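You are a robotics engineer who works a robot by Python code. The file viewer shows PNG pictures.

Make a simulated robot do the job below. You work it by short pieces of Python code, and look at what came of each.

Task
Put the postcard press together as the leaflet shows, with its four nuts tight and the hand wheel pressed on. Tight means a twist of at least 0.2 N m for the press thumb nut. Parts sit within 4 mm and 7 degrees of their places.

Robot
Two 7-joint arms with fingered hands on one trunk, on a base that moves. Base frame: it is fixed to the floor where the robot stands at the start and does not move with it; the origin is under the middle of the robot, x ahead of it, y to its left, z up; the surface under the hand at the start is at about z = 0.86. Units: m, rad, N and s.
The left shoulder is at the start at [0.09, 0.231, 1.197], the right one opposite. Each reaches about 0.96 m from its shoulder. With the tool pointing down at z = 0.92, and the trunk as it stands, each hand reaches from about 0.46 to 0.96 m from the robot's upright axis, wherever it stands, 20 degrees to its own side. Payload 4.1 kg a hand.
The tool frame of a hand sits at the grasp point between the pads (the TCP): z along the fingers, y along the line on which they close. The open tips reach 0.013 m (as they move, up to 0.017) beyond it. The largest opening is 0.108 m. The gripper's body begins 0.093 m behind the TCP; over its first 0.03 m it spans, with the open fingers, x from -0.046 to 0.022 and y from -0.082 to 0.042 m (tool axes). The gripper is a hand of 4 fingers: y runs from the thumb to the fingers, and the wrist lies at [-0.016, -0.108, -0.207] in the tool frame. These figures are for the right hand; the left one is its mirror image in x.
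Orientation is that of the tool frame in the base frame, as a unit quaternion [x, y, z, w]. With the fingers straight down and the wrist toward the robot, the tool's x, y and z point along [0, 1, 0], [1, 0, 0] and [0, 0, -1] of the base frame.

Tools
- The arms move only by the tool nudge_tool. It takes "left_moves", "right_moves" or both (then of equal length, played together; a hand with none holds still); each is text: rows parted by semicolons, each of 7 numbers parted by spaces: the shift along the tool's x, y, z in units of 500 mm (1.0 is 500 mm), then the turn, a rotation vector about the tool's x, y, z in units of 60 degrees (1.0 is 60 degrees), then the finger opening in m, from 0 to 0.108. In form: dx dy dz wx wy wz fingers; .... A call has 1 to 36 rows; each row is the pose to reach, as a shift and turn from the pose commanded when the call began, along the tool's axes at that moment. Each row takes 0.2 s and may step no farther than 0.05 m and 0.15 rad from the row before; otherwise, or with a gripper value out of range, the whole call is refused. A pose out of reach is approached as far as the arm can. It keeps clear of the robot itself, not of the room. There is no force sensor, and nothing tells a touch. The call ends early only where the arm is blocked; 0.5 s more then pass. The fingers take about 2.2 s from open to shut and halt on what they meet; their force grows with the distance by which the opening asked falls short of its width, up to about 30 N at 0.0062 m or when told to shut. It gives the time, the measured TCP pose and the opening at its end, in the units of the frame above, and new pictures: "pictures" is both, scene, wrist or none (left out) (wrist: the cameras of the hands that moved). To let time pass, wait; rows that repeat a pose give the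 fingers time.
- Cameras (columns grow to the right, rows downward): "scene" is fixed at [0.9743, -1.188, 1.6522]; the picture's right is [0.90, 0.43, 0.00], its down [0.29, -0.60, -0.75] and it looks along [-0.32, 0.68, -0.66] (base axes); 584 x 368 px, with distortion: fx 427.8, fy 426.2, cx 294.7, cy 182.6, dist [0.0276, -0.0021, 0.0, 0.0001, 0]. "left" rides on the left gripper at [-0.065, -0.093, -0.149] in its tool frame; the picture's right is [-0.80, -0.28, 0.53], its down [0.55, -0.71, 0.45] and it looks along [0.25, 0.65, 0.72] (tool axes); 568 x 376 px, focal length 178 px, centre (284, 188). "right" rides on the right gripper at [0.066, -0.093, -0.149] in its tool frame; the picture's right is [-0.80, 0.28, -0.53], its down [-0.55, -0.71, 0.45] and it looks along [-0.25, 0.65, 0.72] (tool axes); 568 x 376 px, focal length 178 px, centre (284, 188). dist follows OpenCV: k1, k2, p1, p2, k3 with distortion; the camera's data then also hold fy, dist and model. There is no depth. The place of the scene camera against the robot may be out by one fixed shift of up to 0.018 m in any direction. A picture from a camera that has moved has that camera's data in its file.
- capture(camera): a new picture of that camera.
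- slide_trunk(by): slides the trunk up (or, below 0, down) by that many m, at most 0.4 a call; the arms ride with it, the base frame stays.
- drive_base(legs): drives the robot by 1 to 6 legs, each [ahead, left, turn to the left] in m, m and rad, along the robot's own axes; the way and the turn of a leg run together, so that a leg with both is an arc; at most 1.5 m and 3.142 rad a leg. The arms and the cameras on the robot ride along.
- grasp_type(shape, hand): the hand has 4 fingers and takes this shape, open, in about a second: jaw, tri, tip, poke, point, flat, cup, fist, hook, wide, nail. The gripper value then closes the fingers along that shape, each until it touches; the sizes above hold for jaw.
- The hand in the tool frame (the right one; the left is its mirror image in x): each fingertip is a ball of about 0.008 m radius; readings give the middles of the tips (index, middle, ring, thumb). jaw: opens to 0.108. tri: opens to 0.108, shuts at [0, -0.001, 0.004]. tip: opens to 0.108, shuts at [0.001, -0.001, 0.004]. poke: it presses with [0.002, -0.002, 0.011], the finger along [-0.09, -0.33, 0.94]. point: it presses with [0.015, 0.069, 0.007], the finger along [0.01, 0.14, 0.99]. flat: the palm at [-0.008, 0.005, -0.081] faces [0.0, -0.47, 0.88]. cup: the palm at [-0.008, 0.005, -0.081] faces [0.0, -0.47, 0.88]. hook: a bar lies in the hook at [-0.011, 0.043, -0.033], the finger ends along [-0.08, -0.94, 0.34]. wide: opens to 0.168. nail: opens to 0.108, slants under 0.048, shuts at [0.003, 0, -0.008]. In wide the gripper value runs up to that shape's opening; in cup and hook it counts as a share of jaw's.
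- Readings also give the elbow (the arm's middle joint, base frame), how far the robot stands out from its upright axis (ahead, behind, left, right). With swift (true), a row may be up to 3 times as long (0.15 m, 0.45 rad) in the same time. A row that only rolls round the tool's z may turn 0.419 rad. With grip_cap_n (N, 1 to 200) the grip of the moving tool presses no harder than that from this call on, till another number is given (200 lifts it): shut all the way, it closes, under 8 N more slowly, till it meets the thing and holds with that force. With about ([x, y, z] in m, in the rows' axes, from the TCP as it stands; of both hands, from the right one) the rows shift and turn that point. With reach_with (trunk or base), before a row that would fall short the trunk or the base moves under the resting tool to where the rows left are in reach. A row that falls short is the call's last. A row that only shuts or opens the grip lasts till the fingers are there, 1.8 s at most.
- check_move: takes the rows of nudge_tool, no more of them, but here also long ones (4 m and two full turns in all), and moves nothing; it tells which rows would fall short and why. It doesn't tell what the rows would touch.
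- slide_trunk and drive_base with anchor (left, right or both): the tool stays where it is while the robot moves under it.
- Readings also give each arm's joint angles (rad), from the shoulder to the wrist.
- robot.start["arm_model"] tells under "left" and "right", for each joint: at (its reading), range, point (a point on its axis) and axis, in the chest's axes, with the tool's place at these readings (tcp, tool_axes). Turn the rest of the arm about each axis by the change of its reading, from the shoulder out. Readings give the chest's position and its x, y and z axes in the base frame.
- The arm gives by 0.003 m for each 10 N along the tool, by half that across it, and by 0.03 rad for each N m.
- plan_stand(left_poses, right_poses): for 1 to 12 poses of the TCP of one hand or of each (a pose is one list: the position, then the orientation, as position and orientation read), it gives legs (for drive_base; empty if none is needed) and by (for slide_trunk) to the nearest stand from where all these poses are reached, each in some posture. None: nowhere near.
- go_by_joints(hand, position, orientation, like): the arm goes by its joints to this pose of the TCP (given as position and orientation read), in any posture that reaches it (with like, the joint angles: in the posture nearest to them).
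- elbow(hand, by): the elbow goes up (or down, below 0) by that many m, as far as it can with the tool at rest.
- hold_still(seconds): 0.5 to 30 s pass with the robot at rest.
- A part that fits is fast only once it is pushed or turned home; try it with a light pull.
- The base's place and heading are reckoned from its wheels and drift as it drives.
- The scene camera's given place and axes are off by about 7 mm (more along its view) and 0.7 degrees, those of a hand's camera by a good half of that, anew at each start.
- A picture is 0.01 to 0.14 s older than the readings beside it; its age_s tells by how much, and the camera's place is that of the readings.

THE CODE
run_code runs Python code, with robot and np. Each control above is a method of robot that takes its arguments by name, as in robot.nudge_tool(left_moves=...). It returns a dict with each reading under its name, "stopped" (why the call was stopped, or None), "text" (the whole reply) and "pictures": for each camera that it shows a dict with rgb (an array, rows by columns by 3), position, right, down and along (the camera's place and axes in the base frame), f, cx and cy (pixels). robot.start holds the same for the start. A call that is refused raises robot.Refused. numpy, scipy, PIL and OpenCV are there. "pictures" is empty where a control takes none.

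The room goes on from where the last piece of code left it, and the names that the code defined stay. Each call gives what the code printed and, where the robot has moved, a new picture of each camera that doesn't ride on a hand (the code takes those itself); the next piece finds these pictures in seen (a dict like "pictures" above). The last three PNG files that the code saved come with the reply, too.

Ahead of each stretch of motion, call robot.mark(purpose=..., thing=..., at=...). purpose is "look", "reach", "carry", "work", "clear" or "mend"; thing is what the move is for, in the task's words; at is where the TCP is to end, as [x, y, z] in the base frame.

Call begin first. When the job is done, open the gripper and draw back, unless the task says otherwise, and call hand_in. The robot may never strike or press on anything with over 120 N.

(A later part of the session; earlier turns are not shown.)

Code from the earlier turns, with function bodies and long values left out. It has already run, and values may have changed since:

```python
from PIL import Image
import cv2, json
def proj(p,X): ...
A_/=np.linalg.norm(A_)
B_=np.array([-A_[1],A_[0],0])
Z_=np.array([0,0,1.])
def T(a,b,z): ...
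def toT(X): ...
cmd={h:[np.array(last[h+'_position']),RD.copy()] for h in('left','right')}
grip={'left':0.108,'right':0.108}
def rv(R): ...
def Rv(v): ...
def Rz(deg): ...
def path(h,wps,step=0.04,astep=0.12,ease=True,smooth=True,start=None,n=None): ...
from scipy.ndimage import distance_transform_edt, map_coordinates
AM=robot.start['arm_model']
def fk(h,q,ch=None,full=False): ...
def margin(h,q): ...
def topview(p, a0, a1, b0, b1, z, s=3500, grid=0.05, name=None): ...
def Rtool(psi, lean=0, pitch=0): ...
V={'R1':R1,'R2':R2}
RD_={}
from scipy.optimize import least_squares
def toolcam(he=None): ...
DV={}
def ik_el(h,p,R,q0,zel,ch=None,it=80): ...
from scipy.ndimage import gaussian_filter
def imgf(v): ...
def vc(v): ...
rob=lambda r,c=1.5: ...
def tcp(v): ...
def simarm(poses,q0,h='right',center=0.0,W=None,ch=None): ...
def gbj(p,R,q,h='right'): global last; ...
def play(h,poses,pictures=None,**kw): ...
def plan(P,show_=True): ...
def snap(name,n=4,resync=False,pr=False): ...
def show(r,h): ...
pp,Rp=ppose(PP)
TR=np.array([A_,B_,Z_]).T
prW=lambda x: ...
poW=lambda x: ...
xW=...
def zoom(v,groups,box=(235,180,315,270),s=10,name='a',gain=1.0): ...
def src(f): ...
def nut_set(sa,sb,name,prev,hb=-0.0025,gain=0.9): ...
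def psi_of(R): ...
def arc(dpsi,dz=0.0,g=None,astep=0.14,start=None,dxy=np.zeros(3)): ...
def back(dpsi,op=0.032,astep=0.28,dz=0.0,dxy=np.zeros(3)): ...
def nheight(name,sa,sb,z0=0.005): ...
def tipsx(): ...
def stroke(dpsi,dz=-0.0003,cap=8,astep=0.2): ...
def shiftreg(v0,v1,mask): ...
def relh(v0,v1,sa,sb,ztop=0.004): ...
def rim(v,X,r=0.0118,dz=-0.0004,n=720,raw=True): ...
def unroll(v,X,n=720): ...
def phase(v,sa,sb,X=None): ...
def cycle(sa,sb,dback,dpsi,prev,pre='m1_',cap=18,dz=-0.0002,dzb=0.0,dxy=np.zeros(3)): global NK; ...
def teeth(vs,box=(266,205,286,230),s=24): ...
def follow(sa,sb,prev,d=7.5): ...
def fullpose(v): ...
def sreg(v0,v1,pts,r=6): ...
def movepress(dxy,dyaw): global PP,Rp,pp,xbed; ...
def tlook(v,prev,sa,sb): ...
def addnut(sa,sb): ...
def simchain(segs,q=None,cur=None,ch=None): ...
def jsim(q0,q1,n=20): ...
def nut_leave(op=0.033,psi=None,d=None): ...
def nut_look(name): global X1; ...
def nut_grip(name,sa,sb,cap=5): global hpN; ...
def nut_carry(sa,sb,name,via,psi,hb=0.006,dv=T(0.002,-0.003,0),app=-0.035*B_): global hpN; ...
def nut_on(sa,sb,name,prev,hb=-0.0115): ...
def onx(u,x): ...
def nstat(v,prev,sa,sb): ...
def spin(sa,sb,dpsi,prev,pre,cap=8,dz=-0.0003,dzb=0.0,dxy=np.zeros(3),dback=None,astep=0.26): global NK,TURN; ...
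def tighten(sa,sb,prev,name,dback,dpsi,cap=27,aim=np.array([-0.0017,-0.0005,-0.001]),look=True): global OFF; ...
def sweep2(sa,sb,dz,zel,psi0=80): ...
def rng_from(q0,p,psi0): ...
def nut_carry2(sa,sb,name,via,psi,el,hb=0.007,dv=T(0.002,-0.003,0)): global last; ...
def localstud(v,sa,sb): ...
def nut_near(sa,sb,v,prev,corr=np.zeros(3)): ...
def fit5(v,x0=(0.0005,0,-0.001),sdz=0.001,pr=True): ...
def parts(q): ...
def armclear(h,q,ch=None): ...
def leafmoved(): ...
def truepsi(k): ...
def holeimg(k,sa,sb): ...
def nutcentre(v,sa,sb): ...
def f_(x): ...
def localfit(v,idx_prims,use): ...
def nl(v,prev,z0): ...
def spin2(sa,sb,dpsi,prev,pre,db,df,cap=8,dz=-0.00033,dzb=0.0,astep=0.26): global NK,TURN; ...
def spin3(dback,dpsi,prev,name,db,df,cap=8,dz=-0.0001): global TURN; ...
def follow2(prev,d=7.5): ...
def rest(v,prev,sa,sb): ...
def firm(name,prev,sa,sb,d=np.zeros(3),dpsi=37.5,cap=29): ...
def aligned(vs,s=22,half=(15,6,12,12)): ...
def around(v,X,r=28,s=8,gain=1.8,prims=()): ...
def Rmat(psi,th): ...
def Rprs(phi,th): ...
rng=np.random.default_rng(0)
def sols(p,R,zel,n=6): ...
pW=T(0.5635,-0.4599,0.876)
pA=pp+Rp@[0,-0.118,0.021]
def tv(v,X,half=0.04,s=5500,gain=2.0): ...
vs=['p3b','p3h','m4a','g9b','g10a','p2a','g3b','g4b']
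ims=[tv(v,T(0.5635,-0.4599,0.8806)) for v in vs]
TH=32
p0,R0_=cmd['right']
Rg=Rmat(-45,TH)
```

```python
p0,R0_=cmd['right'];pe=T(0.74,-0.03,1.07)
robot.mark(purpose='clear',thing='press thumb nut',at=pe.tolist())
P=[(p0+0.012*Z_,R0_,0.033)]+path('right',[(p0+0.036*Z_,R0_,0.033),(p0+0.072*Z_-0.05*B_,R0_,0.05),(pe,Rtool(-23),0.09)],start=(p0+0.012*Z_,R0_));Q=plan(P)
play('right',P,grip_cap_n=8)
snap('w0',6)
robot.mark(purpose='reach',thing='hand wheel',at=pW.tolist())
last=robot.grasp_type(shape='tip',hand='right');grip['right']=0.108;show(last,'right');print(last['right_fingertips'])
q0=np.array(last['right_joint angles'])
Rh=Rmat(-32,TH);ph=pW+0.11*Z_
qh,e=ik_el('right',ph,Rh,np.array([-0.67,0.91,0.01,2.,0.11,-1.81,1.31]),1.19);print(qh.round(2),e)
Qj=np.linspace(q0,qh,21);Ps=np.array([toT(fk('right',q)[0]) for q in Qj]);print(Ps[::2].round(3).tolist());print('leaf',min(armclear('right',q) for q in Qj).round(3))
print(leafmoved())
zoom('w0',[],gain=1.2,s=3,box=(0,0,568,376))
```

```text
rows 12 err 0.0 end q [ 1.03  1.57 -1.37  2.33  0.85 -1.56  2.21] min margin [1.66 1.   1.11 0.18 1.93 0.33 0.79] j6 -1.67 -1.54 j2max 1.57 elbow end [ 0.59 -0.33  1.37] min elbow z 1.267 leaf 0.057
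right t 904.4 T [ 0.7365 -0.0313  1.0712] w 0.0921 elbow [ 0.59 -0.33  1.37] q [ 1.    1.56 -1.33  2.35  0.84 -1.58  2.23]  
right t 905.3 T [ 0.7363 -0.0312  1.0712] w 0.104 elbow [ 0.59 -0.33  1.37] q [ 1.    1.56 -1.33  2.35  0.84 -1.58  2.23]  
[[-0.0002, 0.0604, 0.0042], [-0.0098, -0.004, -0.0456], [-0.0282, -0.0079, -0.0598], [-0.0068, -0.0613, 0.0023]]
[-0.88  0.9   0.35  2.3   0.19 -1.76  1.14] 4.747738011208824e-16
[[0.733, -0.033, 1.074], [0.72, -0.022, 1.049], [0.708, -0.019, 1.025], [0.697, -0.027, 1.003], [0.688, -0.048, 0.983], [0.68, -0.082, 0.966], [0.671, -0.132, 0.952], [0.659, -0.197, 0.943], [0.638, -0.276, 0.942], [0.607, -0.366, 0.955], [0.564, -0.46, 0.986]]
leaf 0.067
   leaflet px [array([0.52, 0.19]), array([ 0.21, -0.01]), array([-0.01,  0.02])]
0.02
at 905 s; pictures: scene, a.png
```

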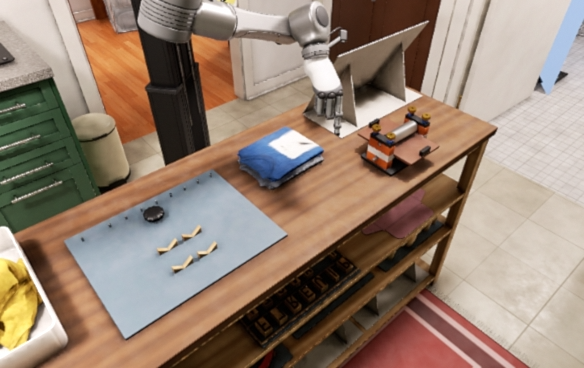

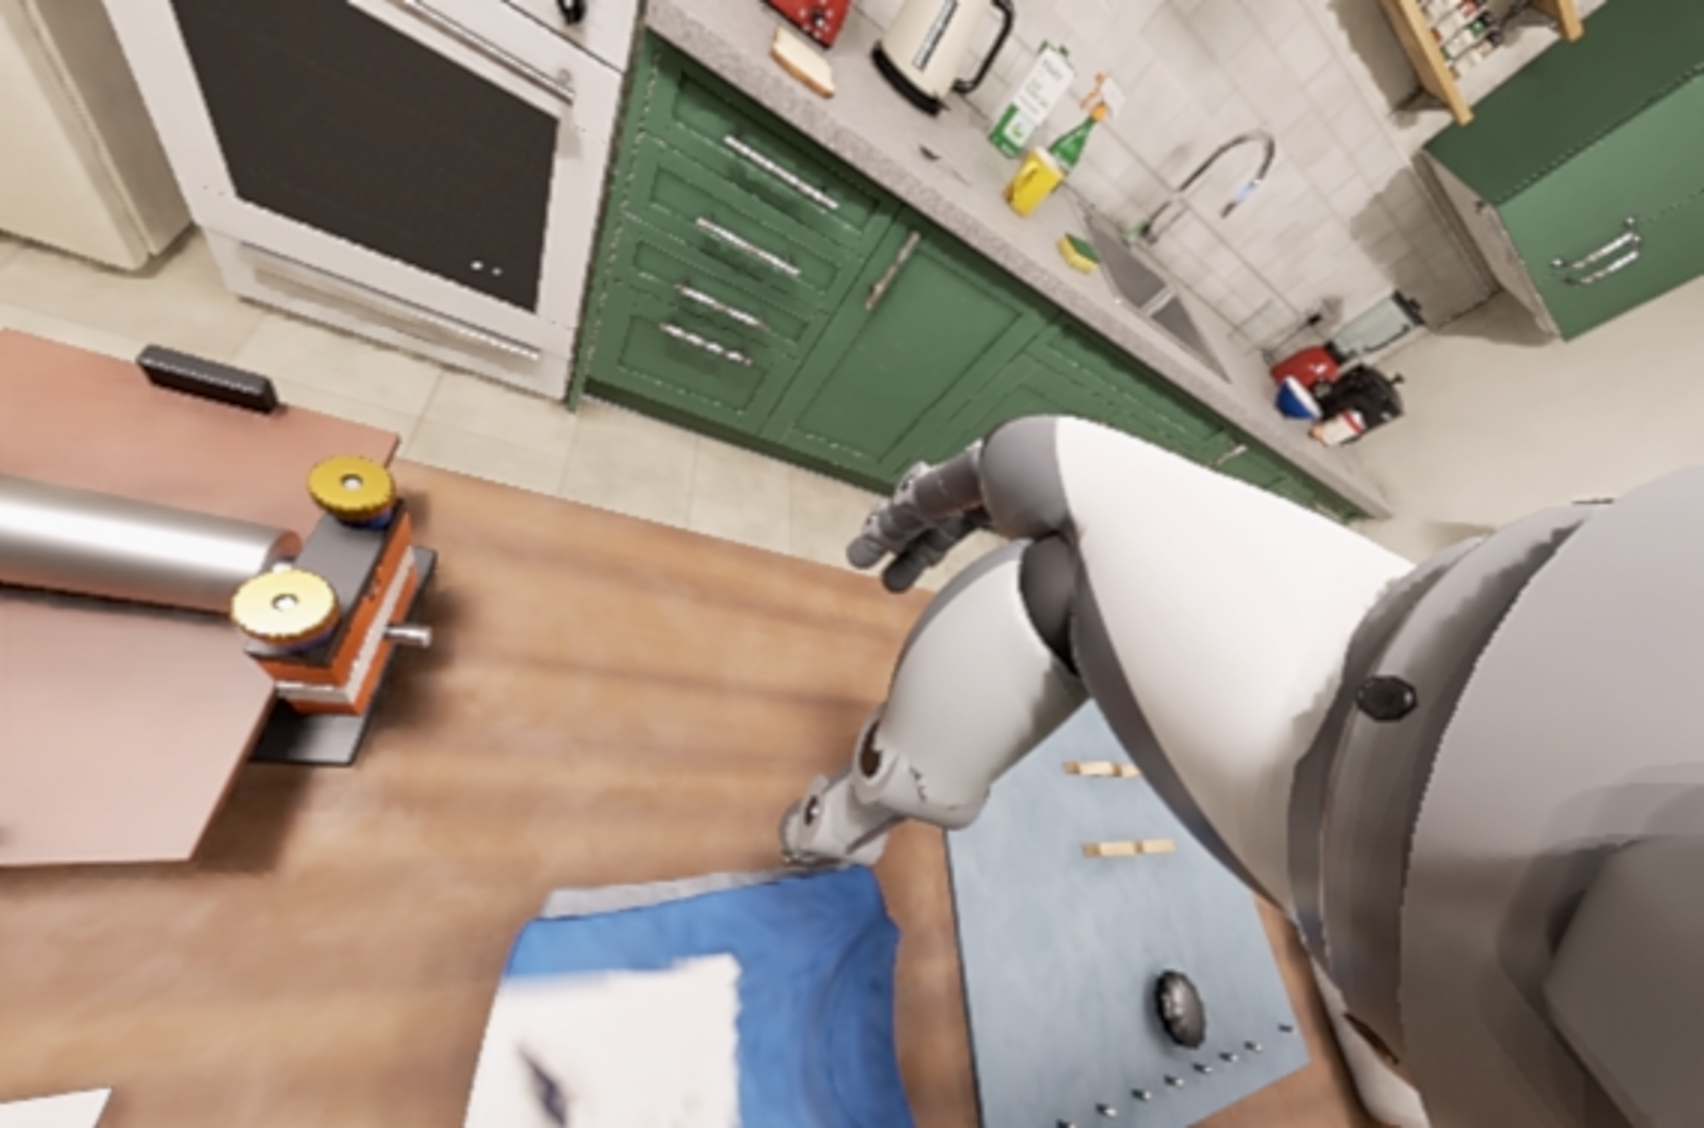

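```python
ph=pW+0.13*Z_
qh,e=ik_el('right',ph,Rh,qh,1.2);print(qh.round(2),e)
Qj=np.linspace(q0,qh,21);Ps=np.array([toT(fk('right',q)[0]) for q in Qj]);print(Ps[:,2].min(),min((fk('right',q)[0]+fk('right',q)[1]@np.array(t))[2] for q in Qj for t in ([0,0.07,0.012],[-0.007,-0.07,0.012],[0.066,-0.093,-0.149])))
gbj(ph,Rh,qh)
snap('w1',4);DV['w1']=T(0.001,-0.001,0);cmd['right']=list(tcp('w1'));print(toT(cmd['right'][0]))
Rg=Rmat(-45,TH)
P=path('right',[(pW+0.035*Z_,Rg,0.062)],step=0.03);plan(P);play('right',P,grip_cap_n=12)
snap('w2',6);DV['w2']=T(0.001,-0.001,0);print(last['right_fingertips'],toT(tcp('w2')[0]))
Image.fromarray(np.hstack([around('w2',pW,r=60,s=7,gain=1.5,prims=[(prW(xW),poW(xW),(0,255,255))]),around('w0',pp+Rp@[0,-0.1,0.021],r=20,s=21,gain=1.2)])).save('a.png')
```

```text
[-0.9   0.92  0.4   2.33  0.23 -1.79  1.14] 3.3453296278267553e-16
0.9543778969148342 0.9352318575772165
right t 909.3 T [ 0.5626 -0.4602  1.0062] w 0.1038 elbow [ 0.24 -0.51  1.19] q [-0.88  0.88  0.43  2.34  0.21 -1.81  1.09]  
[ 0.5658 -0.4597  1.0065]
rows 5 err 0.0 end q [-0.69  0.81  0.21  2.09  0.12 -1.84  1.26] min margin [0.31 1.21 2.19 0.21 2.67 0.17 1.74] j6 -1.84 -1.81 j2max 0.88 elbow end [ 0.26 -0.48  1.13] min elbow z 1.126 leaf 0.396
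right t 910.8 T [ 0.5608 -0.4594  0.9096] w 0.06 elbow [ 0.25 -0.47  1.12] q [-0.71  0.8   0.22  2.11  0.12 -1.85  1.25]  
[[-0.0005, 0.0345, 0.0036], [-0.0088, -0.0037, -0.0522], [-0.0274, -0.0083, -0.0609], [-0.0044, -0.0387, 0.0026]] [ 0.5632 -0.4581  0.9089]
at 911 s; pictures: scene, a.png
```

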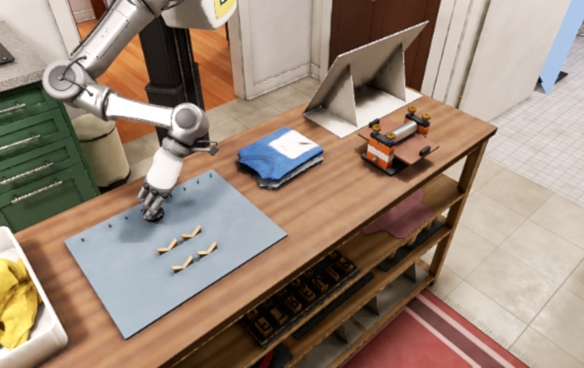

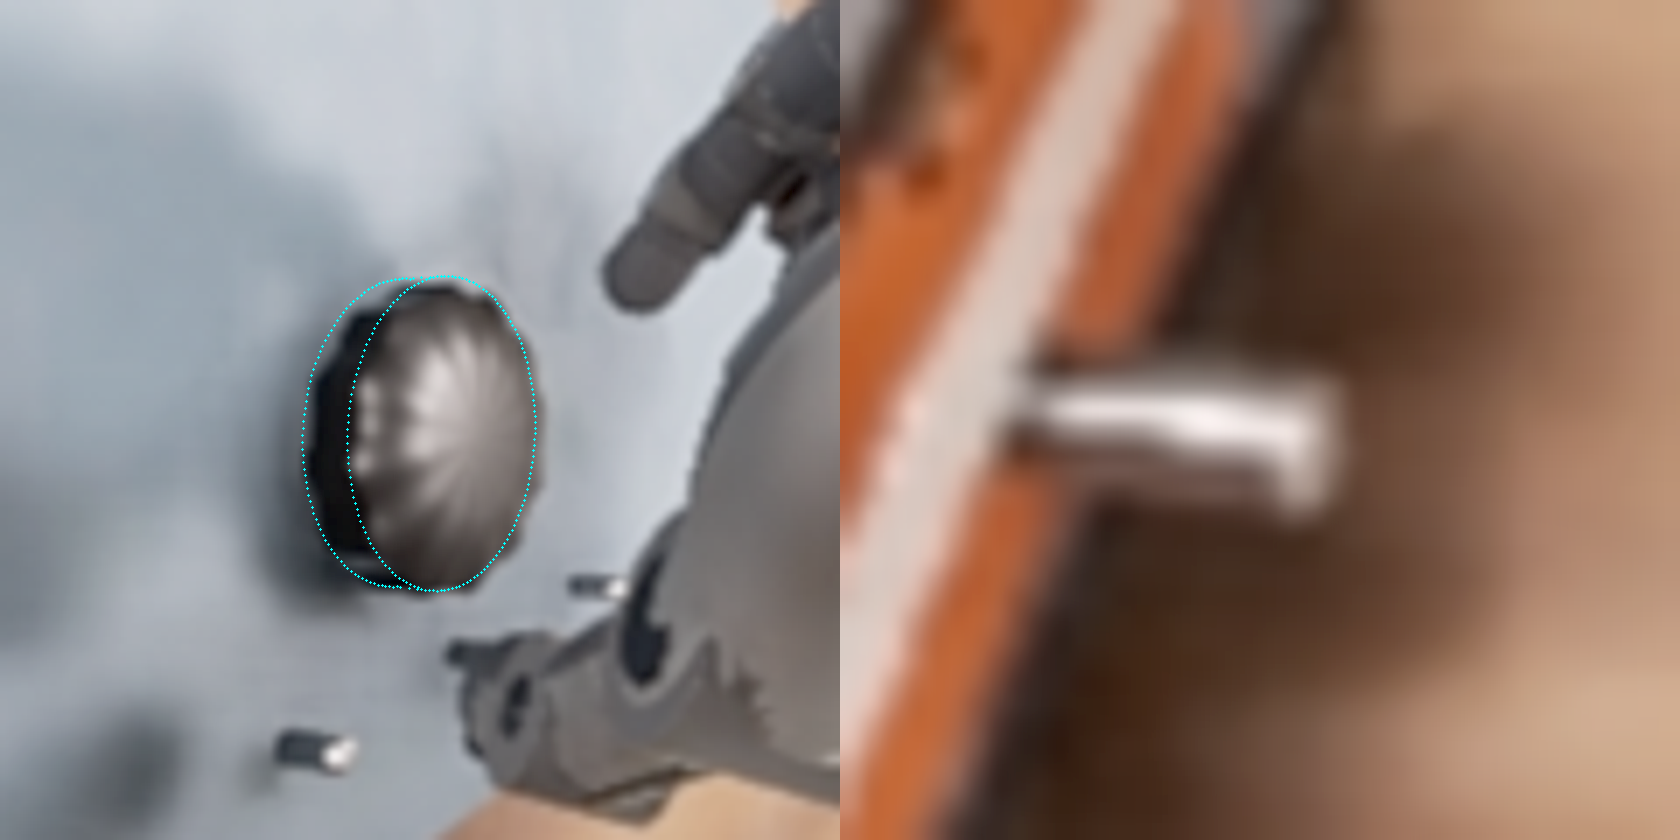

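```python
from scipy.ndimage import distance_transform_edt
WG=dict(r0=0.0244,a=0.0009,h=0.0087)
def wpts(g=None,N=240,L=4):
    g=g or WG;f=np.arange(N)*2*np.pi/N;r=g['r0']+g['a']*np.cos(12*f)
    return np.array([np.c_[r*np.cos(f),r*np.sin(f),np.full(N,-g['h']*k/(L-1))] for k in range(L)])
def wsil(c,p,R,g=None,ss=8):
    X=wpts(g);L,N,_=X.shape;U=proj(c,X.reshape(-1,3)@R.T+p);o=U.min(0)-3;sz=np.ceil((U.max(0)+3-o)*ss).astype(int)
    m=np.zeros((sz[1],sz[0]),np.uint8);W=((U-o)*ss).reshape(L,N,2)
    for f in np.linspace(0,1,25): cv2.fillPoly(m,[np.round((W[0]*(1-f)+W[-1]*f)*16).astype(np.int32)],1,shift=4)
    sd=gaussian_filter(distance_transform_edt(m)-distance_transform_edt(1-m),2.0);Wf=W.reshape(-1,2)
    d=map_coordinates(sd,[Wf[:,1],Wf[:,0]],order=1);sm=gaussian_filter(sd,4.0);gy,gx=np.gradient(sm)
    n=-np.c_[map_coordinates(gx,[Wf[:,1],Wf[:,0]],order=1),map_coordinates(gy,[Wf[:,1],Wf[:,0]],order=1)];n/=np.linalg.norm(n,axis=1)[:,None]+1e-9
    k=np.where(d<1.6)[0];keep=[]
    for i in k[np.argsort(d[k])]:
        if not keep or np.linalg.norm(U[keep]-U[i],axis=1).min()>0.7: keep.append(i)
    keep=np.array(keep);return keep,U[keep],n[keep]
def fmask(v,rad=0.0105):
    r=RD_[v][0];tc=toolcam();m=np.zeros((376*4,568*4),np.uint8);F=np.array(r['right_fingertips'])
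    for t,back_ in ((F[0],[0.003,0.014,-0.04]),(F[3],[-0.002,-0.018,-0.04])):
        for f in np.linspace(0,1,9):
            X=t+f*np.array(back_);u=proj(tc,X);rr=178*(rad+0.004*f*(t[1]<0))/((X-tc['position'])@tc['along'])*1.05
            cv2.circle(m,(int((u[0]+.5)*4),int((u[1]+.5)*4)),int(rr*4),1,-1)
    return (cv2.resize(m,(568,376),interpolation=cv2.INTER_AREA)>0).astype(np.uint8)|BODY
BODY=np.zeros((376,568),np.uint8)
def edges_along(v,u,n,rng,thr=3,pol=None):
    img=imgf(v);t=np.c_[-n[:,1],n[:,0]];s=np.arange(-rng-.5,rng+.51,0.25)
    G=u[:,None,None]+s[None,:,None,None]*n[:,None,None]+np.array([-.5,0,.5])[None,None,:,None]*t[:,None,None]
    I=np.stack([map_coordinates(img[...,k],[G[...,1],G[...,0]],order=1).mean(2) for k in range(3)],-1);D=I[:,4:]-I[:,:-4]
    g=np.linalg.norm(D,axis=2)/np.sqrt(3);ss=s[2:-2]
    if pol: g=g*(pol*D.sum(2)>0)
    gw=g*np.exp(-0.5*(ss/(rng*0.9))**2);loc=np.zeros_like(g,bool);loc[:,1:-1]=(g[:,1:-1]>=g[:,:-2])&(g[:,1:-1]>=g[:,2:])
    j=np.argmax(gw*loc,1);ar=np.arange(len(j));gd=loc[ar,j]&(g[ar,j]>thr);j=np.clip(j,1,len(ss)-2)
    a,b,c_=g[ar,j-1],g[ar,j],g[ar,j+1];off=ss[j]+np.clip(0.125*(a-c_)/np.minimum(a-2*b+c_,-1e-6),-.25,.25)
    return gd,u+off[:,None]*n,np.minimum(1,b/20)
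def wfit(v,c,p,R,sdp=(0.005,0.005,0.005),sdr=(0.1,0.1,0.3),mask=None,rng0=2.5,pol=None,pr=True,ret=False):
    """prior sds in the wheel's own axes"""
    x=np.zeros(6);sd=np.r_[sdp,sdr];pf=lambda x:(p+R@x[:3],R@Rv(x[3:]));X=wpts().reshape(-1,3)
    for it in range(6):
        k,u,n=wsil(c,*pf(x))
        if mask is not None:
            ok=cv2.dilate(mask,np.ones((3,3),np.uint8))[u[:,1].round().astype(int).clip(0,375),u[:,0].round().astype(int).clip(0,567)]==0;k,u,n=k[ok],u[ok],n[ok]
        gd,e,w=edges_along(v,u,n,rng0 if it<3 else 1.4,pol=pol);k,e,n,w=k[gd],e[gd],n[gd],w[gd]
        res=lambda x:((proj(c,X[k]@pf(x)[1].T+pf(x)[0])-e)*n).sum(1)
        s=least_squares(lambda x:np.r_[rob(res(x)*w/0.3)*0.6,x/sd],x,x_scale=sd);x=s.x
    cov=np.linalg.inv(s.jac.T@s.jac)
    if pr: print(' ',v,'dx mm',(x[:3]*1000).round(2),'rot deg',np.degrees(x[3:]).round(1),'sd',(np.sqrt(np.diag(cov))*np.r_[[1000]*3,[57.3]*3]).round(1),len(k),'med',np.median(np.abs(res(x))).round(2),'bias',np.median(res(x)).round(2))
    return (pf(x),(k,e,n,w)) if ret else pf(x)
def wdraw(v,c,p,R,r=36,s=10,gain=1.6,mask=None,extra=()):
    u0=proj(c,p);x,y=int(u0[0]),int(u0[1]);box=(x-r,y-r,x+r,y+r);im=zoom(v,list(extra),gain=gain,name=None,s=s,box=box).copy()
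    k,u,n=wsil(c,p,R);top=proj(c,wpts()[0][::3]@R.T+p)
    for U,col in ((top,(255,255,0)),(u,(0,255,255))):
        for a in U:
            cv2.circle(im,(int((a[0]-box[0]+.5)*s),int((a[1]-box[1]+.5)*s)),1,col if mask is None or not mask[int(round(a[1])),int(round(a[0]))] else (255,0,0),-1)
    return im
PW0=T(0.5635,-0.4599,0.8806);ims=[]
for v in ('p3h','g9b','g10a','m4a','w1','w2'):
    c=vc(v);pw=wfit(v,c,PW0,TR,pol=1,sdp=(0.004,0.004,0.004));ims.append(wdraw(v,c,*pw,r=40,s=7))
Image.fromarray(np.vstack([np.hstack(ims[:3]),np.hstack(ims[3:])])).save('a.png')
```

```text
p3h dx mm [-0.95 -0.41  2.86] rot deg [0.3 2.1 1.2] sd [0.1 0.1 0.2 0.8 0.9 0.3] 235 med 0.12 bias 0.01
  g9b dx mm [ 0.87 -0.91  2.17] rot deg [1.  1.  1.4] sd [0.3 0.2 0.5 0.5 0.5 0.4] 188 med 0.17 bias -0.01
  g10a dx mm [-1.59 -0.84  1.23] rot deg [ 2.4 -1.8  0.9] sd [0.4 0.3 0.5 0.4 0.4 0.5] 166 med 0.18 bias -0.03
  m4a dx mm [-1.05 -0.88  1.87] rot deg [ 0.3 -0.4  0.9] sd [0.6 0.3 0.7 0.9 0.8 0.8] 91 med 0.16 bias -0.01
  w1 dx mm [-1.3  -0.7   2.87] rot deg [-1.5 -0.2  0.6] sd [0.1 0.6 0.9 1.  1.1 0.8] 107 med 0.11 bias -0.01
  w2 dx mm [-1.11  0.1   1.02] rot deg [-3.1  0.6  1.1] sd [0.2 0.6 0.5 0.5 0.6 0.7] 113 med 0.17 bias 0.0
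at 911 s; pictures: a.png
```

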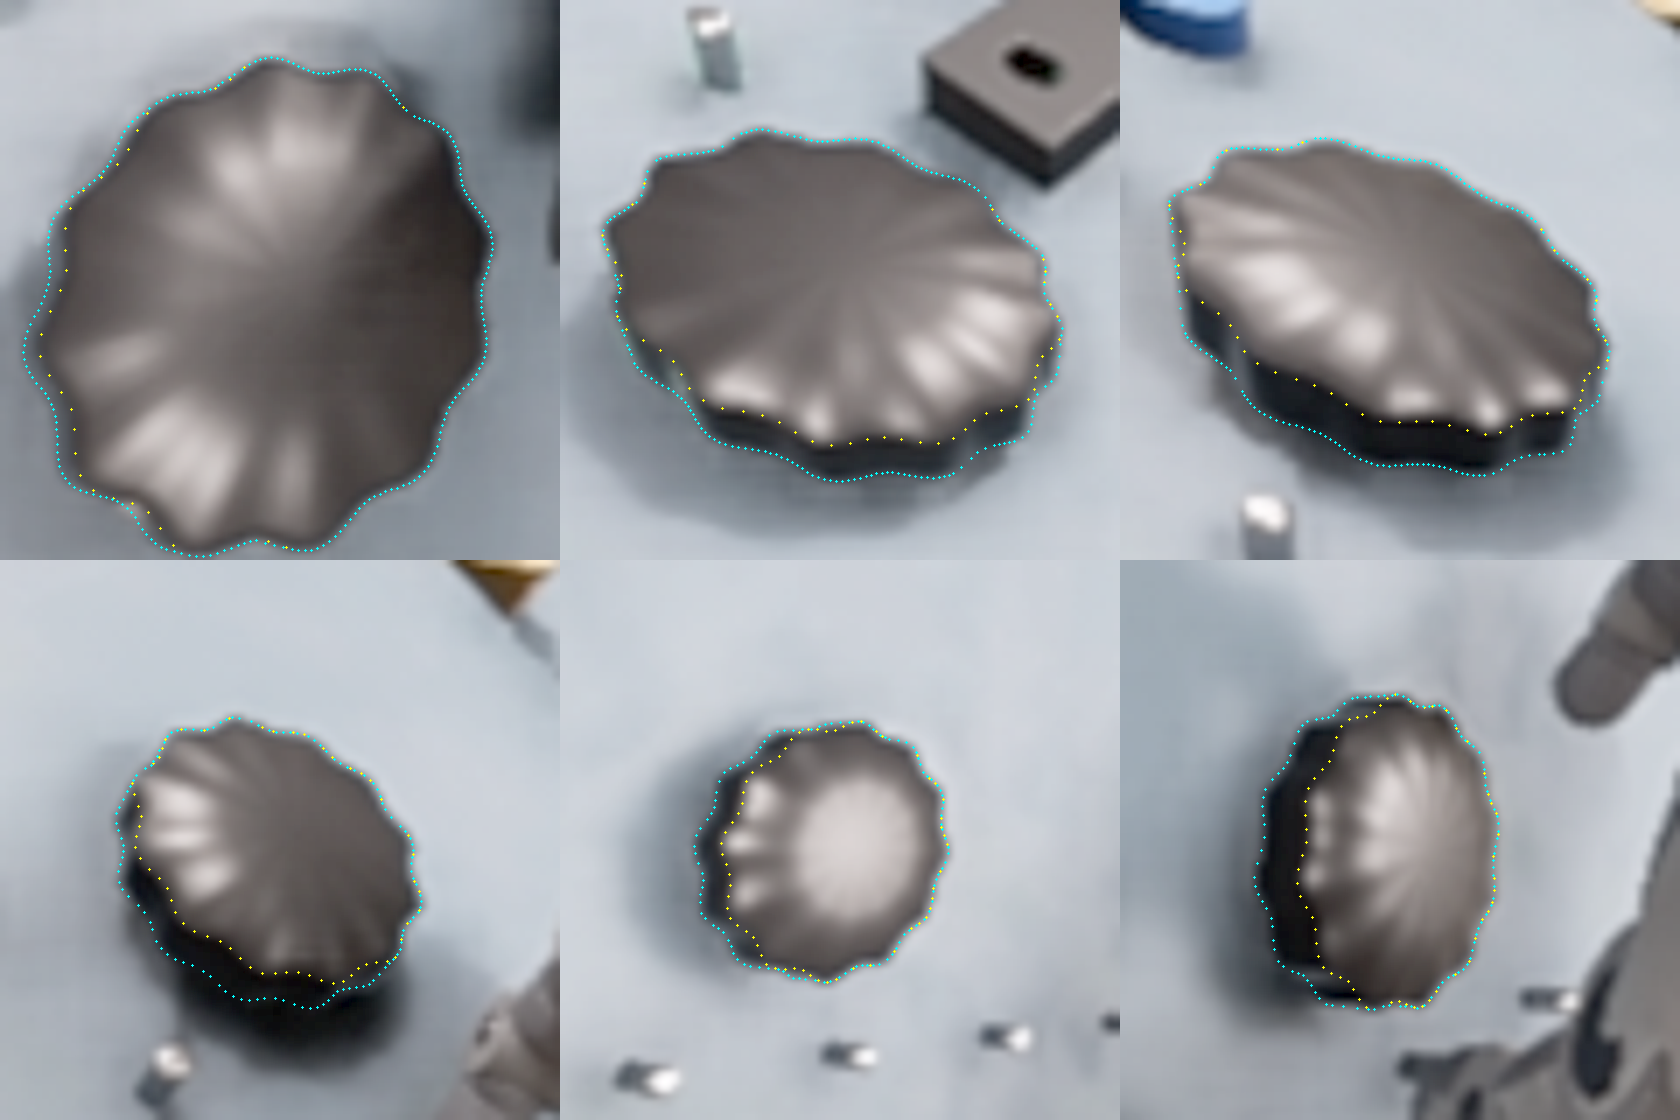

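```python
for g in (dict(r0=0.0247,a=0.0009,h=0.0097),dict(r0=0.0247,a=0.0009,h=0.0103)):
    WG.update(g);print(g)
    for v in ('p3h','g9b','g3b','g10a','g10h','m4a','w1','w2'):
        c=vc(v);pw=wfit(v,c,PW0,TR,pol=1,sdp=(0.004,0.004,0.004))
```

```text
{'r0': 0.0247, 'a': 0.0009, 'h': 0.0097}
  p3h dx mm [-0.36  0.01  0.87] rot deg [0.  2.3 1.2] sd [0.1 0.1 0.2 0.8 0.9 0.3] 235 med 0.12 bias 0.01
  g9b dx mm [-0.69  0.75 -0.13] rot deg [0.4 0.2 1.3] sd [0.2 0.2 0.5 0.5 0.5 0.4] 182 med 0.15 bias -0.01
  g3b dx mm [ 1.13 -0.94  0.68] rot deg [ 0.4 -0.2  0.9] sd [0.1 0.1 0.2 0.4 0.4 0.2] 230 med 0.14 bias -0.03
  g10a dx mm [ 0.55  0.77 -0.61] rot deg [ 1.8 -0.8  1.1] sd [0.4 0.3 0.5 0.4 0.4 0.6] 168 med 0.15 bias -0.01
  g10h dx mm [ 0.49  0.79 -0.62] rot deg [1.3 0.  1. ] sd [0.4 0.3 0.6 0.6 0.5 0.6] 147 med 0.13 bias 0.0
  m4a dx mm [ 1.27 -0.38 -0.21] rot deg [0.3 0.4 1.1] sd [0.6 0.3 0.7 0.9 0.8 0.9] 91 med 0.15 bias -0.02
  w1 dx mm [-1.19 -3.14  0.22] rot deg [-0.1 -0.   0.3] sd [0.1 0.6 0.9 0.9 1.1 0.8] 111 med 0.12 bias -0.0
  w2 dx mm [-1.63 -2.47 -0.46] rot deg [-2.   0.2  1.3] sd [0.2 0.6 0.5 0.5 0.6 0.8] 108 med 0.13 bias 0.04
{'r0': 0.0247, 'a': 0.0009, 'h': 0.0103}
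  p3h dx mm [-0.28  0.09  0.75] rot deg [-0.4  2.4  1.1] sd [0.1 0.1 0.2 0.8 0.9 0.3] 233 med 0.12 bias 0.02
  g9b dx mm [-0.96  1.02 -0.27] rot deg [-0.1 -0.3  1.2] sd [0.2 0.2 0.4 0.5 0.5 0.4] 184 med 0.13 bias 0.01
  g3b dx mm [ 0.83 -0.79  0.45] rot deg [ 0.2 -0.7  0.9] sd [0.1 0.1 0.2 0.4 0.4 0.2] 230 med 0.13 bias -0.02
  g10a dx mm [ 1.08  1.17 -0.88] rot deg [ 1.4 -0.3  1.2] sd [0.4 0.3 0.5 0.4 0.4 0.6] 166 med 0.15 bias 0.0
  g10h dx mm [ 1.04  1.19 -1.04] rot deg [1.1 0.5 1.2] sd [0.4 0.4 0.6 0.6 0.6 0.6] 143 med 0.14 bias 0.01
  m4a dx mm [ 1.74 -0.25 -0.36] rot deg [0.2 1.1 1.1] sd [0.6 0.3 0.7 1.  0.8 0.8] 92 med 0.14 bias -0.0
  w1 dx mm [-1.19 -3.54  0.08] rot deg [ 0.9 -0.1  0.4] sd [0.2 0.6 0.9 0.9 1.1 0.8] 111 med 0.12 bias 0.0
  w2 dx mm [-1.79 -3.16 -0.69] rot deg [-1.6 -0.1  1.3] sd [0.2 0.6 0.5 0.5 0.6 0.8] 109 med 0.13 bias 0.03
at 911 s; pictures: none, as the robot has not moved
```

```python
WG.update(r0=0.02463,a=0.0009,h=0.010)
pw,Rw=wfit('w2',vc('w2'),PW0,TR,pol=1,sdp=(0.004,0.004,0.004),sdr=(0.003,0.003,0.1))
p,R=tcp('w2');print(toT(pw),R.T@(pw-p)*1000)
e1=np.array([0.003,0.0605,0.001]);e1/=np.linalg.norm(e1);wt=np.array([np.sin(np.radians(TH)),0,np.cos(np.radians(TH))]);wt-=e1*(wt@e1);wt/=np.linalg.norm(wt)
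MID=np.array([-0.0019,-0.002,0.0035])
yw=Rz(-44)@A_;Rg=np.c_[yw,-Z_,np.cross(yw,-Z_)]@np.c_[e1,wt,np.cross(e1,wt)].T;print(np.degrees(rv(R.T@Rg)))
pg=pw-0.0045*Z_-Rg@MID;print(toT(pg))
cmd['right']=[0.1*cmd['right'][0]+0.9*p,cmd['right'][1]];p0=cmd['right'][0]
P=[(np.r_[pg[:2],p0[2]+f*(pg[2]+0.001-p0[2])],Rg,0.062) for f in (0.2,0.5,0.78,0.94,1.0)];plan(P);play('right',P)
snap('w3',6);DV['w3']=DV['w2'].copy()
def wlook(v,pw,Rw,**k):
    m=fmask(v);c=vc(v);pw2,Rw2=wfit(v,c,pw,Rw,pol=k.pop('pol',1),mask=m,**k);p,R=tcp(v);F=np.array(RD_[v][0]['right_fingertips'])[[0,3]]
    print('  tips in wheel frame',((F@R.T+p-pw2)@Rw2*1000).round(1).tolist(),'wheel in tool',(R.T@(pw2-p)*1000).round(2),'axis',(R.T@-Rw2[:,2]).round(3))
    Image.fromarray(np.hstack([wdraw(v,c,pw2,Rw2,r=42,s=10,mask=m),around(v,pw2,r=42,s=10,gain=1.6)])).save('a.png');return pw2,Rw2
pw3,Rw3=wlook('w3',pw,Rw,sdp=(0.003,0.003,0.003),sdr=(0.003,0.003,0.1))
F=np.array(last['right_fingertips'])[[0,3]];p,R=tcp('w3');print('tips in pinch axes (y,u,z)',((F@R.T+p-pw3)@np.c_[yw,np.cross(Z_,yw),Z_]*1000).round(1))
```

```text
w2 dx mm [-1.41 -1.29  0.79] rot deg [-0.1  0.   1.1] sd [0.1 0.5 0.4 0.2 0.2 0.8] 111 med 0.22 bias -0.03
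[ 0.5621 -0.4612  0.8814] [12.0793  1.4704 24.8953]
[-1.4138  0.0885  2.3113]
[ 0.5659 -0.4602  0.8789]
rows 5 err 0.0 end q [-0.66  0.78  0.14  2.01  0.04 -1.8   1.31] min margin [0.48 1.19 2.38 0.45 2.79 0.17 1.69] j6 -1.84 -1.8 j2max 0.8 elbow end [ 0.26 -0.46  1.11] min elbow z 1.109 leaf 0.391
right t 912.2 T [ 0.5634 -0.4608  0.8828] w 0.0625 elbow [ 0.25 -0.47  1.11] q [-0.68  0.77  0.16  2.04  0.04 -1.8   1.3 ]  
  w3 dx mm [-0.49  2.52  2.78] rot deg [-0.  -0.   1.4] sd [0.2 1.2 0.6 0.2 0.2 1.3] 68 med 0.38 bias -0.16
  tips in wheel frame [[28.1, -30.9, -4.9], [-26.1, 24.3, -4.2]] wheel in tool [-3.18 -3.09 -1.57] axis [ 0.528 -0.037  0.849]
tips in pinch axes (y,u,z) [[ 41.8  -0.9  -4.8]
 [-35.5  -2.2  -4.3]]
at 912 s; pictures: scene, a.png
```

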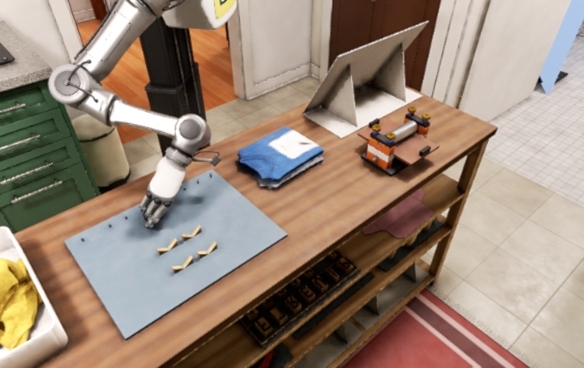

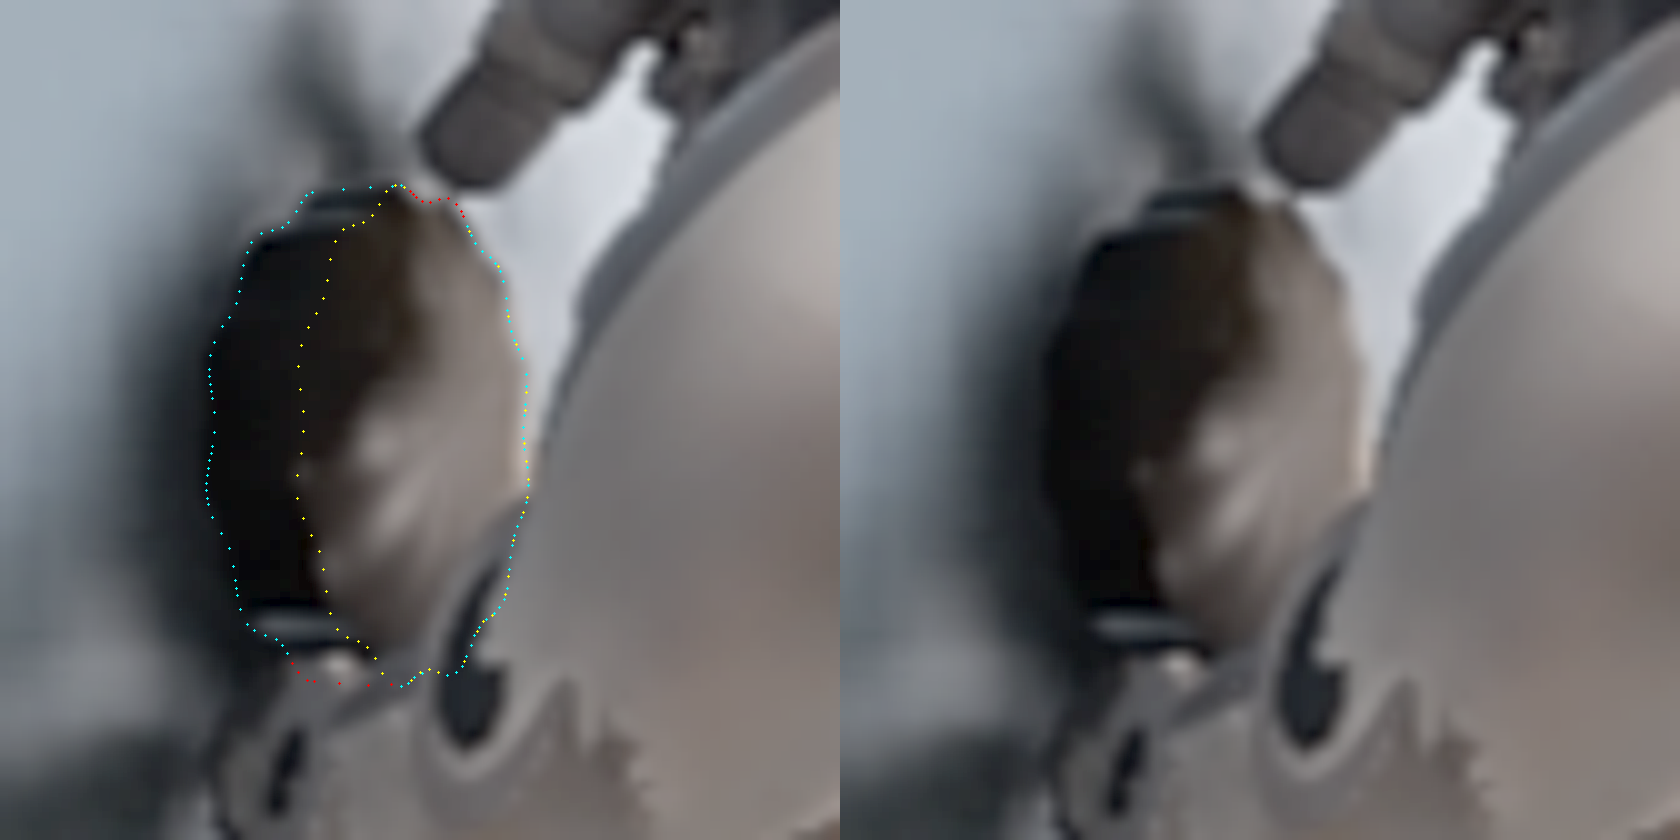

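```python
print(toT(tcp('w3')[0]),toT(cmd['right'][0]),np.degrees(rv(Rg.T@tcp('w3')[1])),last['right_fingertips'],last['text'][:0])
def polymask(pts):
    m=np.zeros((376,568),np.uint8);cv2.fillPoly(m,[np.round(np.array(pts)).astype(np.int32)],1);return m
u0=proj(vc('w3'),pw3);ox,oy=int(u0[0])-42,int(u0[1])-42;print(ox,oy)
pl=np.array([(840,90),(690,200),(580,290),(545,400),(525,490),(470,540),(425,630),(370,660),(330,640),(270,660),(200,770),(200,840),(840,840)])/10-0.5+[ox,oy]
BODY=polymask(pl)
for sdz in (0.003,0.0003):
    pw3,Rw3=wlook('w3',pw,Rw,sdp=(0.003,0.003,sdz),sdr=(0.003,0.003,0.01))
    F=np.array(last['right_fingertips'])[[0,3]];p,R=tcp('w3');print('tips in pinch axes (y,u,z)',((F@R.T+p-pw3)@np.c_[yw,np.cross(Z_,yw),Z_]*1000).round(1).tolist())
```

```text
[ 0.5651 -0.4597  0.8813] [ 0.5659 -0.4602  0.8799] [-0.0519 -0.0648 -0.2542] [[0.0005, 0.0385, 0.0037], [-0.01, -0.0035, -0.0508], [-0.0266, -0.0078, -0.0607], [-0.0044, -0.0387, 0.0026]] 
243 183
  w3 dx mm [-0.51  2.33  2.61] rot deg [-0.  -0.   0.1] sd [0.2 1.9 1.1 0.2 0.2 0.5] 50 med 0.4 bias -0.28
  tips in wheel frame [[28.8, -30.1, -4.7], [-26.6, 23.9, -4.0]] wheel in tool [-3.21 -2.97 -1.34] axis [ 0.527 -0.036  0.849]
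tips in pinch axes (y,u,z) [[41.7, -0.7, -4.6], [-35.7, -2.1, -4.1]]
  w3 dx mm [-0.58 -2.86  0.04] rot deg [-0.   0.   0.1] sd [0.2 0.6 0.3 0.2 0.2 0.5] 38 med 0.3 bias -0.11
  tips in wheel frame [[28.9, -24.9, -2.1], [-26.5, 29.1, -1.5]] wheel in tool [-4.84  0.66  2.86] axis [ 0.527 -0.037  0.849]
tips in pinch axes (y,u,z) [[38.0, 3.0, -2.1], [-39.3, 1.7, -1.5]]
at 912 s; pictures: a.png
```

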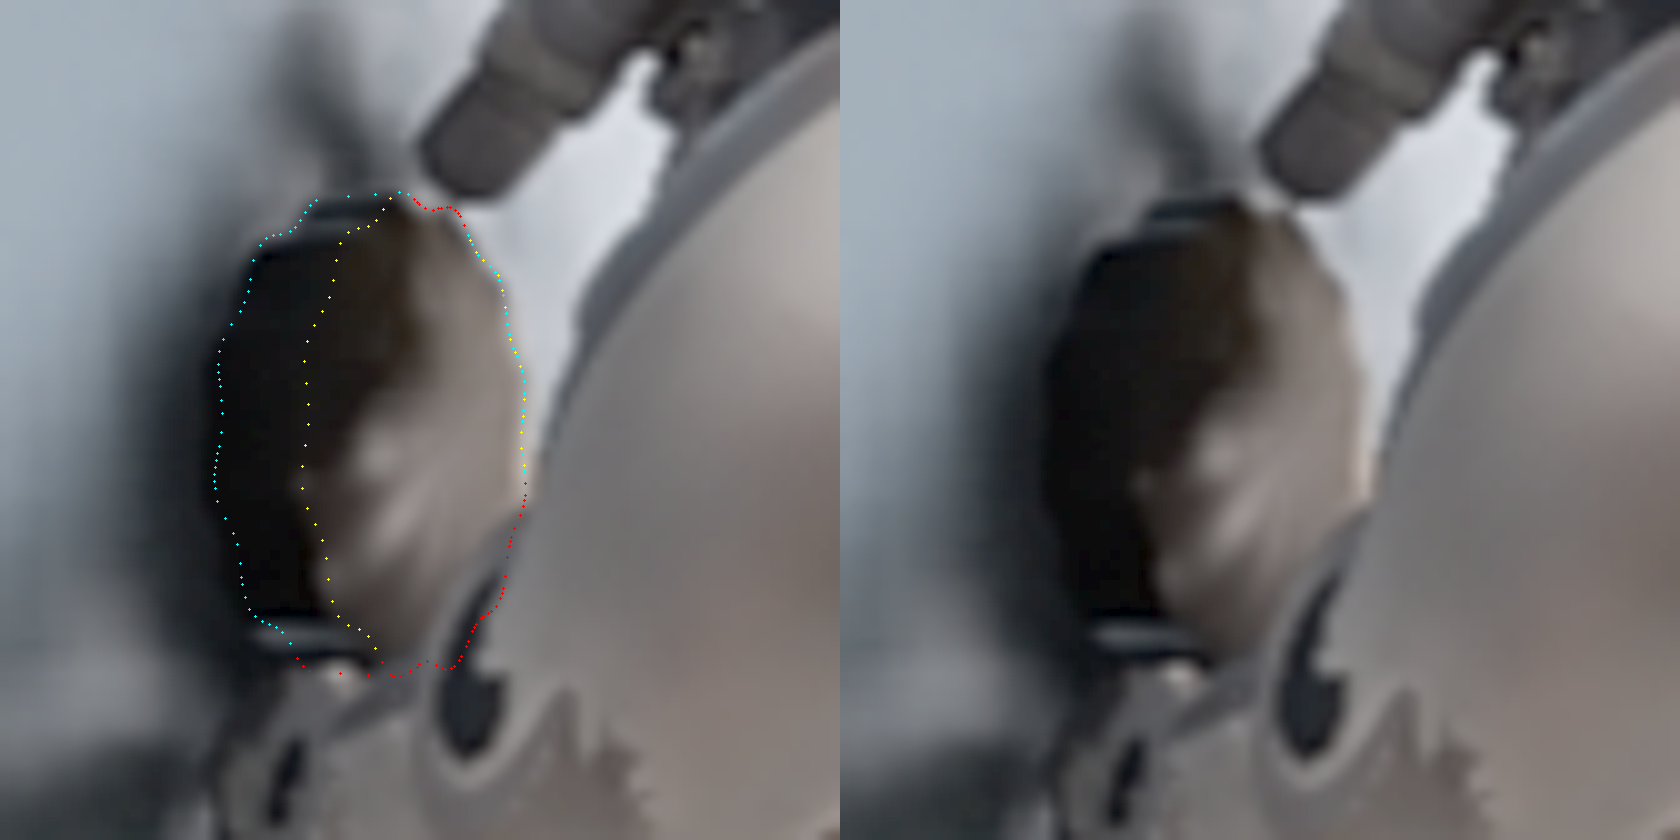

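```python
uw=np.cross(Z_,yw)
p0,R0_=cmd['right'];p1=p0-0.0017*Z_-0.0014*uw
play('right',[(p1,R0_,0.062),(p1,R0_,0.058),(p1,R0_,0.0)],grip_cap_n=7);print(last['right_fingertips'],last['right_width'])
snap('w4',8);DV['w4']=DV['w3'].copy();print(toT(tcp('w4')[0]))
for sdz in (0.003,0.0003):
    pw4,Rw4=wlook('w4',pw,Rw,sdp=(0.003,0.003,sdz),sdr=(0.05,0.05,0.03))
    F=np.array(last['right_fingertips'])[[0,3]];p,R=tcp('w4');print('tips in pinch axes (y,u,z)',((F@R.T+p-pw4)@np.c_[yw,uw,Z_]*1000).round(1).tolist())
```

```text
right t 913.9 T [ 0.5625 -0.4615  0.8821] w 0.0437 elbow [ 0.26 -0.47  1.11] q [-0.68  0.77  0.16  2.03  0.04 -1.79  1.3 ]  
[[0.0009, 0.0282, 0.0042], [-0.0092, -0.004, -0.0596], [-0.0275, -0.0073, -0.0685], [-0.0025, -0.0318, 0.0025]] 0.0437
[ 0.5647 -0.4606  0.8798]
  w4 dx mm [0.07 0.17 1.  ] rot deg [-1.8 -1.3 -0.5] sd [0.4 2.5 1.5 1.2 2.1 1.4] 35 med 0.18 bias -0.06
  tips in wheel frame [[21.0, -20.9, -6.8], [-22.0, 21.0, -3.4]] wheel in tool [-3.21 -1.4  -1.15] axis [0.524 0.003 0.852]
tips in pinch axes (y,u,z) [[29.8, -0.2, -5.6], [-30.3, -0.5, -4.6]]
  w4 dx mm [-0.11 -1.26  0.04] rot deg [-2.3 -1.5 -0.4] sd [0.3 0.9 0.3 0.9 2.1 1.5] 36 med 0.18 bias 0.01
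  tips in wheel frame [[21.1, -19.4, -6.0], [-21.8, 22.5, -2.1]] wheel in tool [-3.63 -0.51  0.28] axis [0.521 0.011 0.854]
tips in pinch axes (y,u,z) [[28.9, 1.0, -4.6], [-31.2, 0.6, -3.7]]
at 914 s; pictures: scene, a.png
```

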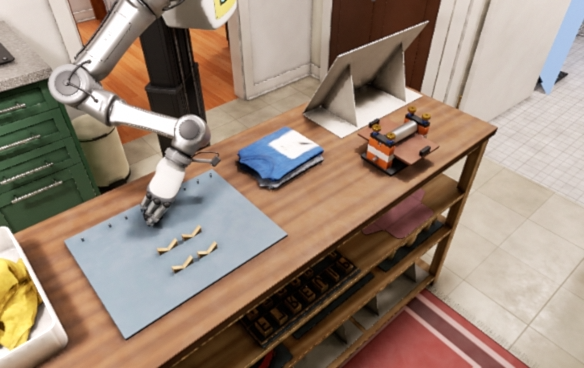

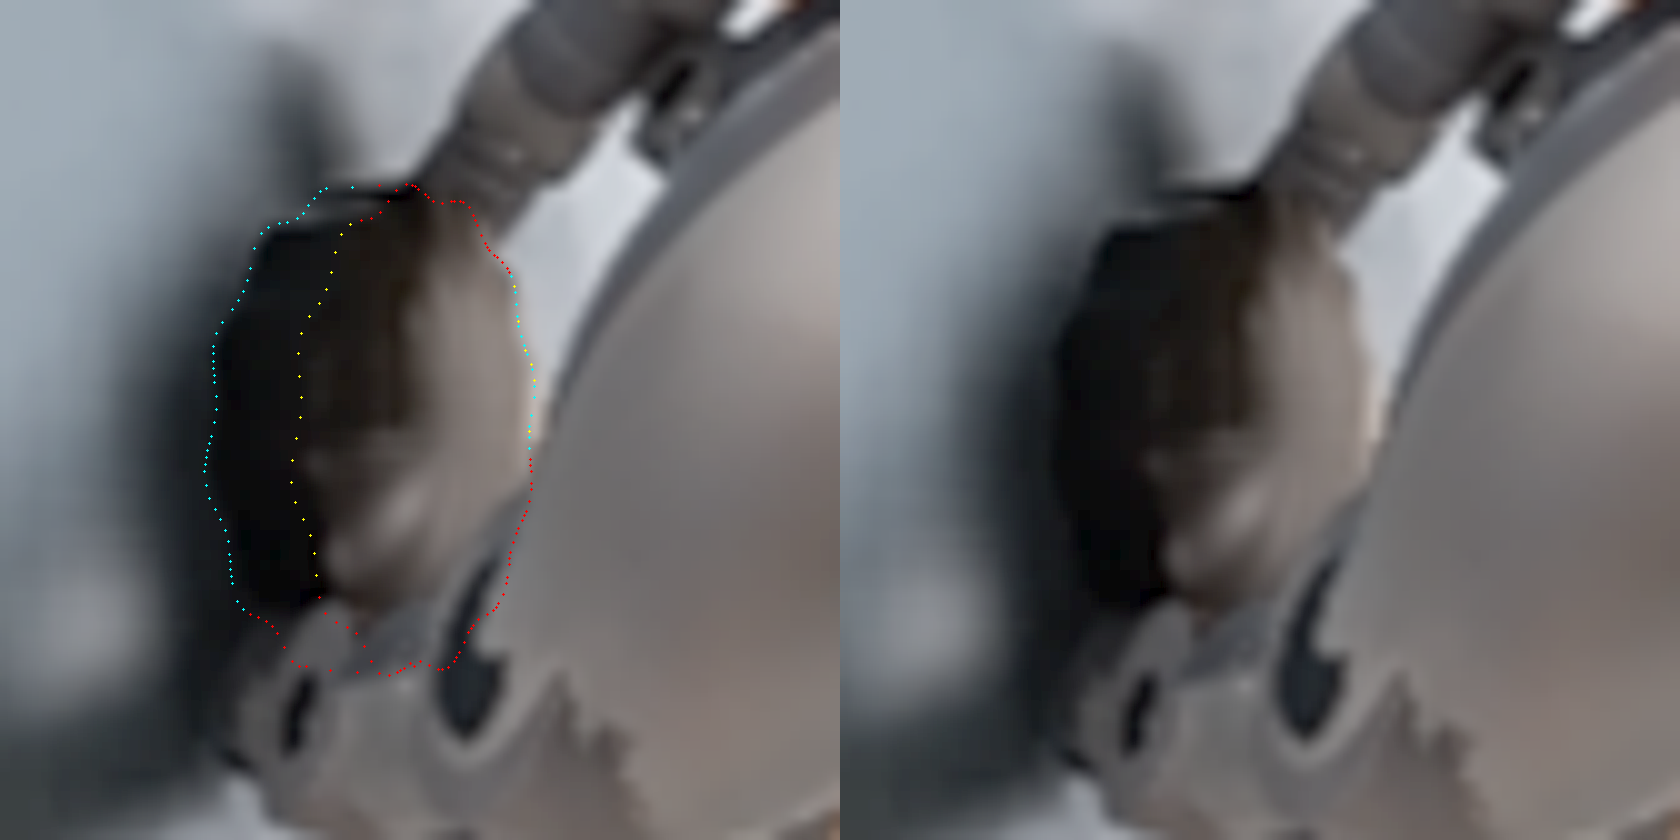

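```python
robot.mark(purpose='carry',thing='hand wheel',at=pA.tolist())
p0,R0_=cmd['right']
play('right',[(p0+z*Z_,R0_,0.0) for z in (0.0,0.005,0.014,0.028,0.042,0.05)],grip_cap_n=12);print(last['right_fingertips'],last['right_width'])
snap('w5',8);DV['w5']=DV['w3'].copy()
def w_in(v,pw_,Rw_):
    p,R=tcp(v);return R.T@(pw_-p),R.T@Rw_
def w_out(v,h):
    p,R=tcp(v);return p+R@h[0],R@h[1]
pw4,Rw4=wlook('w4',pw,Rw,sdp=(0.003,0.003,0.003),sdr=(0.05,0.05,0.03));hW=w_in('w4',pw4,Rw4)
pw5,Rw5=wlook('w5',*w_out('w5',hW),sdp=(0.002,0.002,0.002),sdr=(0.1,0.1,0.03))
```

```text
right t 915.7 T [ 0.5637 -0.4638  0.93  ] w 0.0429 elbow [ 0.25 -0.48  1.12] q [-0.71  0.8   0.25  2.14  0.1  -1.89  1.26]  
[[0.0009, 0.0282, 0.0042], [-0.0094, -0.0023, -0.0627], [-0.0269, -0.0043, -0.0705], [-0.0036, -0.0312, 0.0025]] 0.0429
  w4 dx mm [0.07 0.17 1.  ] rot deg [-1.8 -1.3 -0.5] sd [0.4 2.5 1.5 1.2 2.1 1.4] 35 med 0.18 bias -0.06
  tips in wheel frame [[21.0, -20.9, -6.8], [-22.0, 21.0, -3.4]] wheel in tool [-3.21 -1.4  -1.15] axis [0.524 0.003 0.852]
  w5 dx mm [ 0.4  -0.82 -0.06] rot deg [ 1.   1.8 -0.3] sd [0.2 1.5 1.  0.6 1.1 1.2] 50 med 0.14 bias 0.01
  tips in wheel frame [[20.9, -20.0, -5.7], [-22.7, 20.6, -3.8]] wheel in tool [-3.41 -0.53 -0.96] axis [ 0.514 -0.032  0.857]
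at 916 s; pictures: scene, a.png
```

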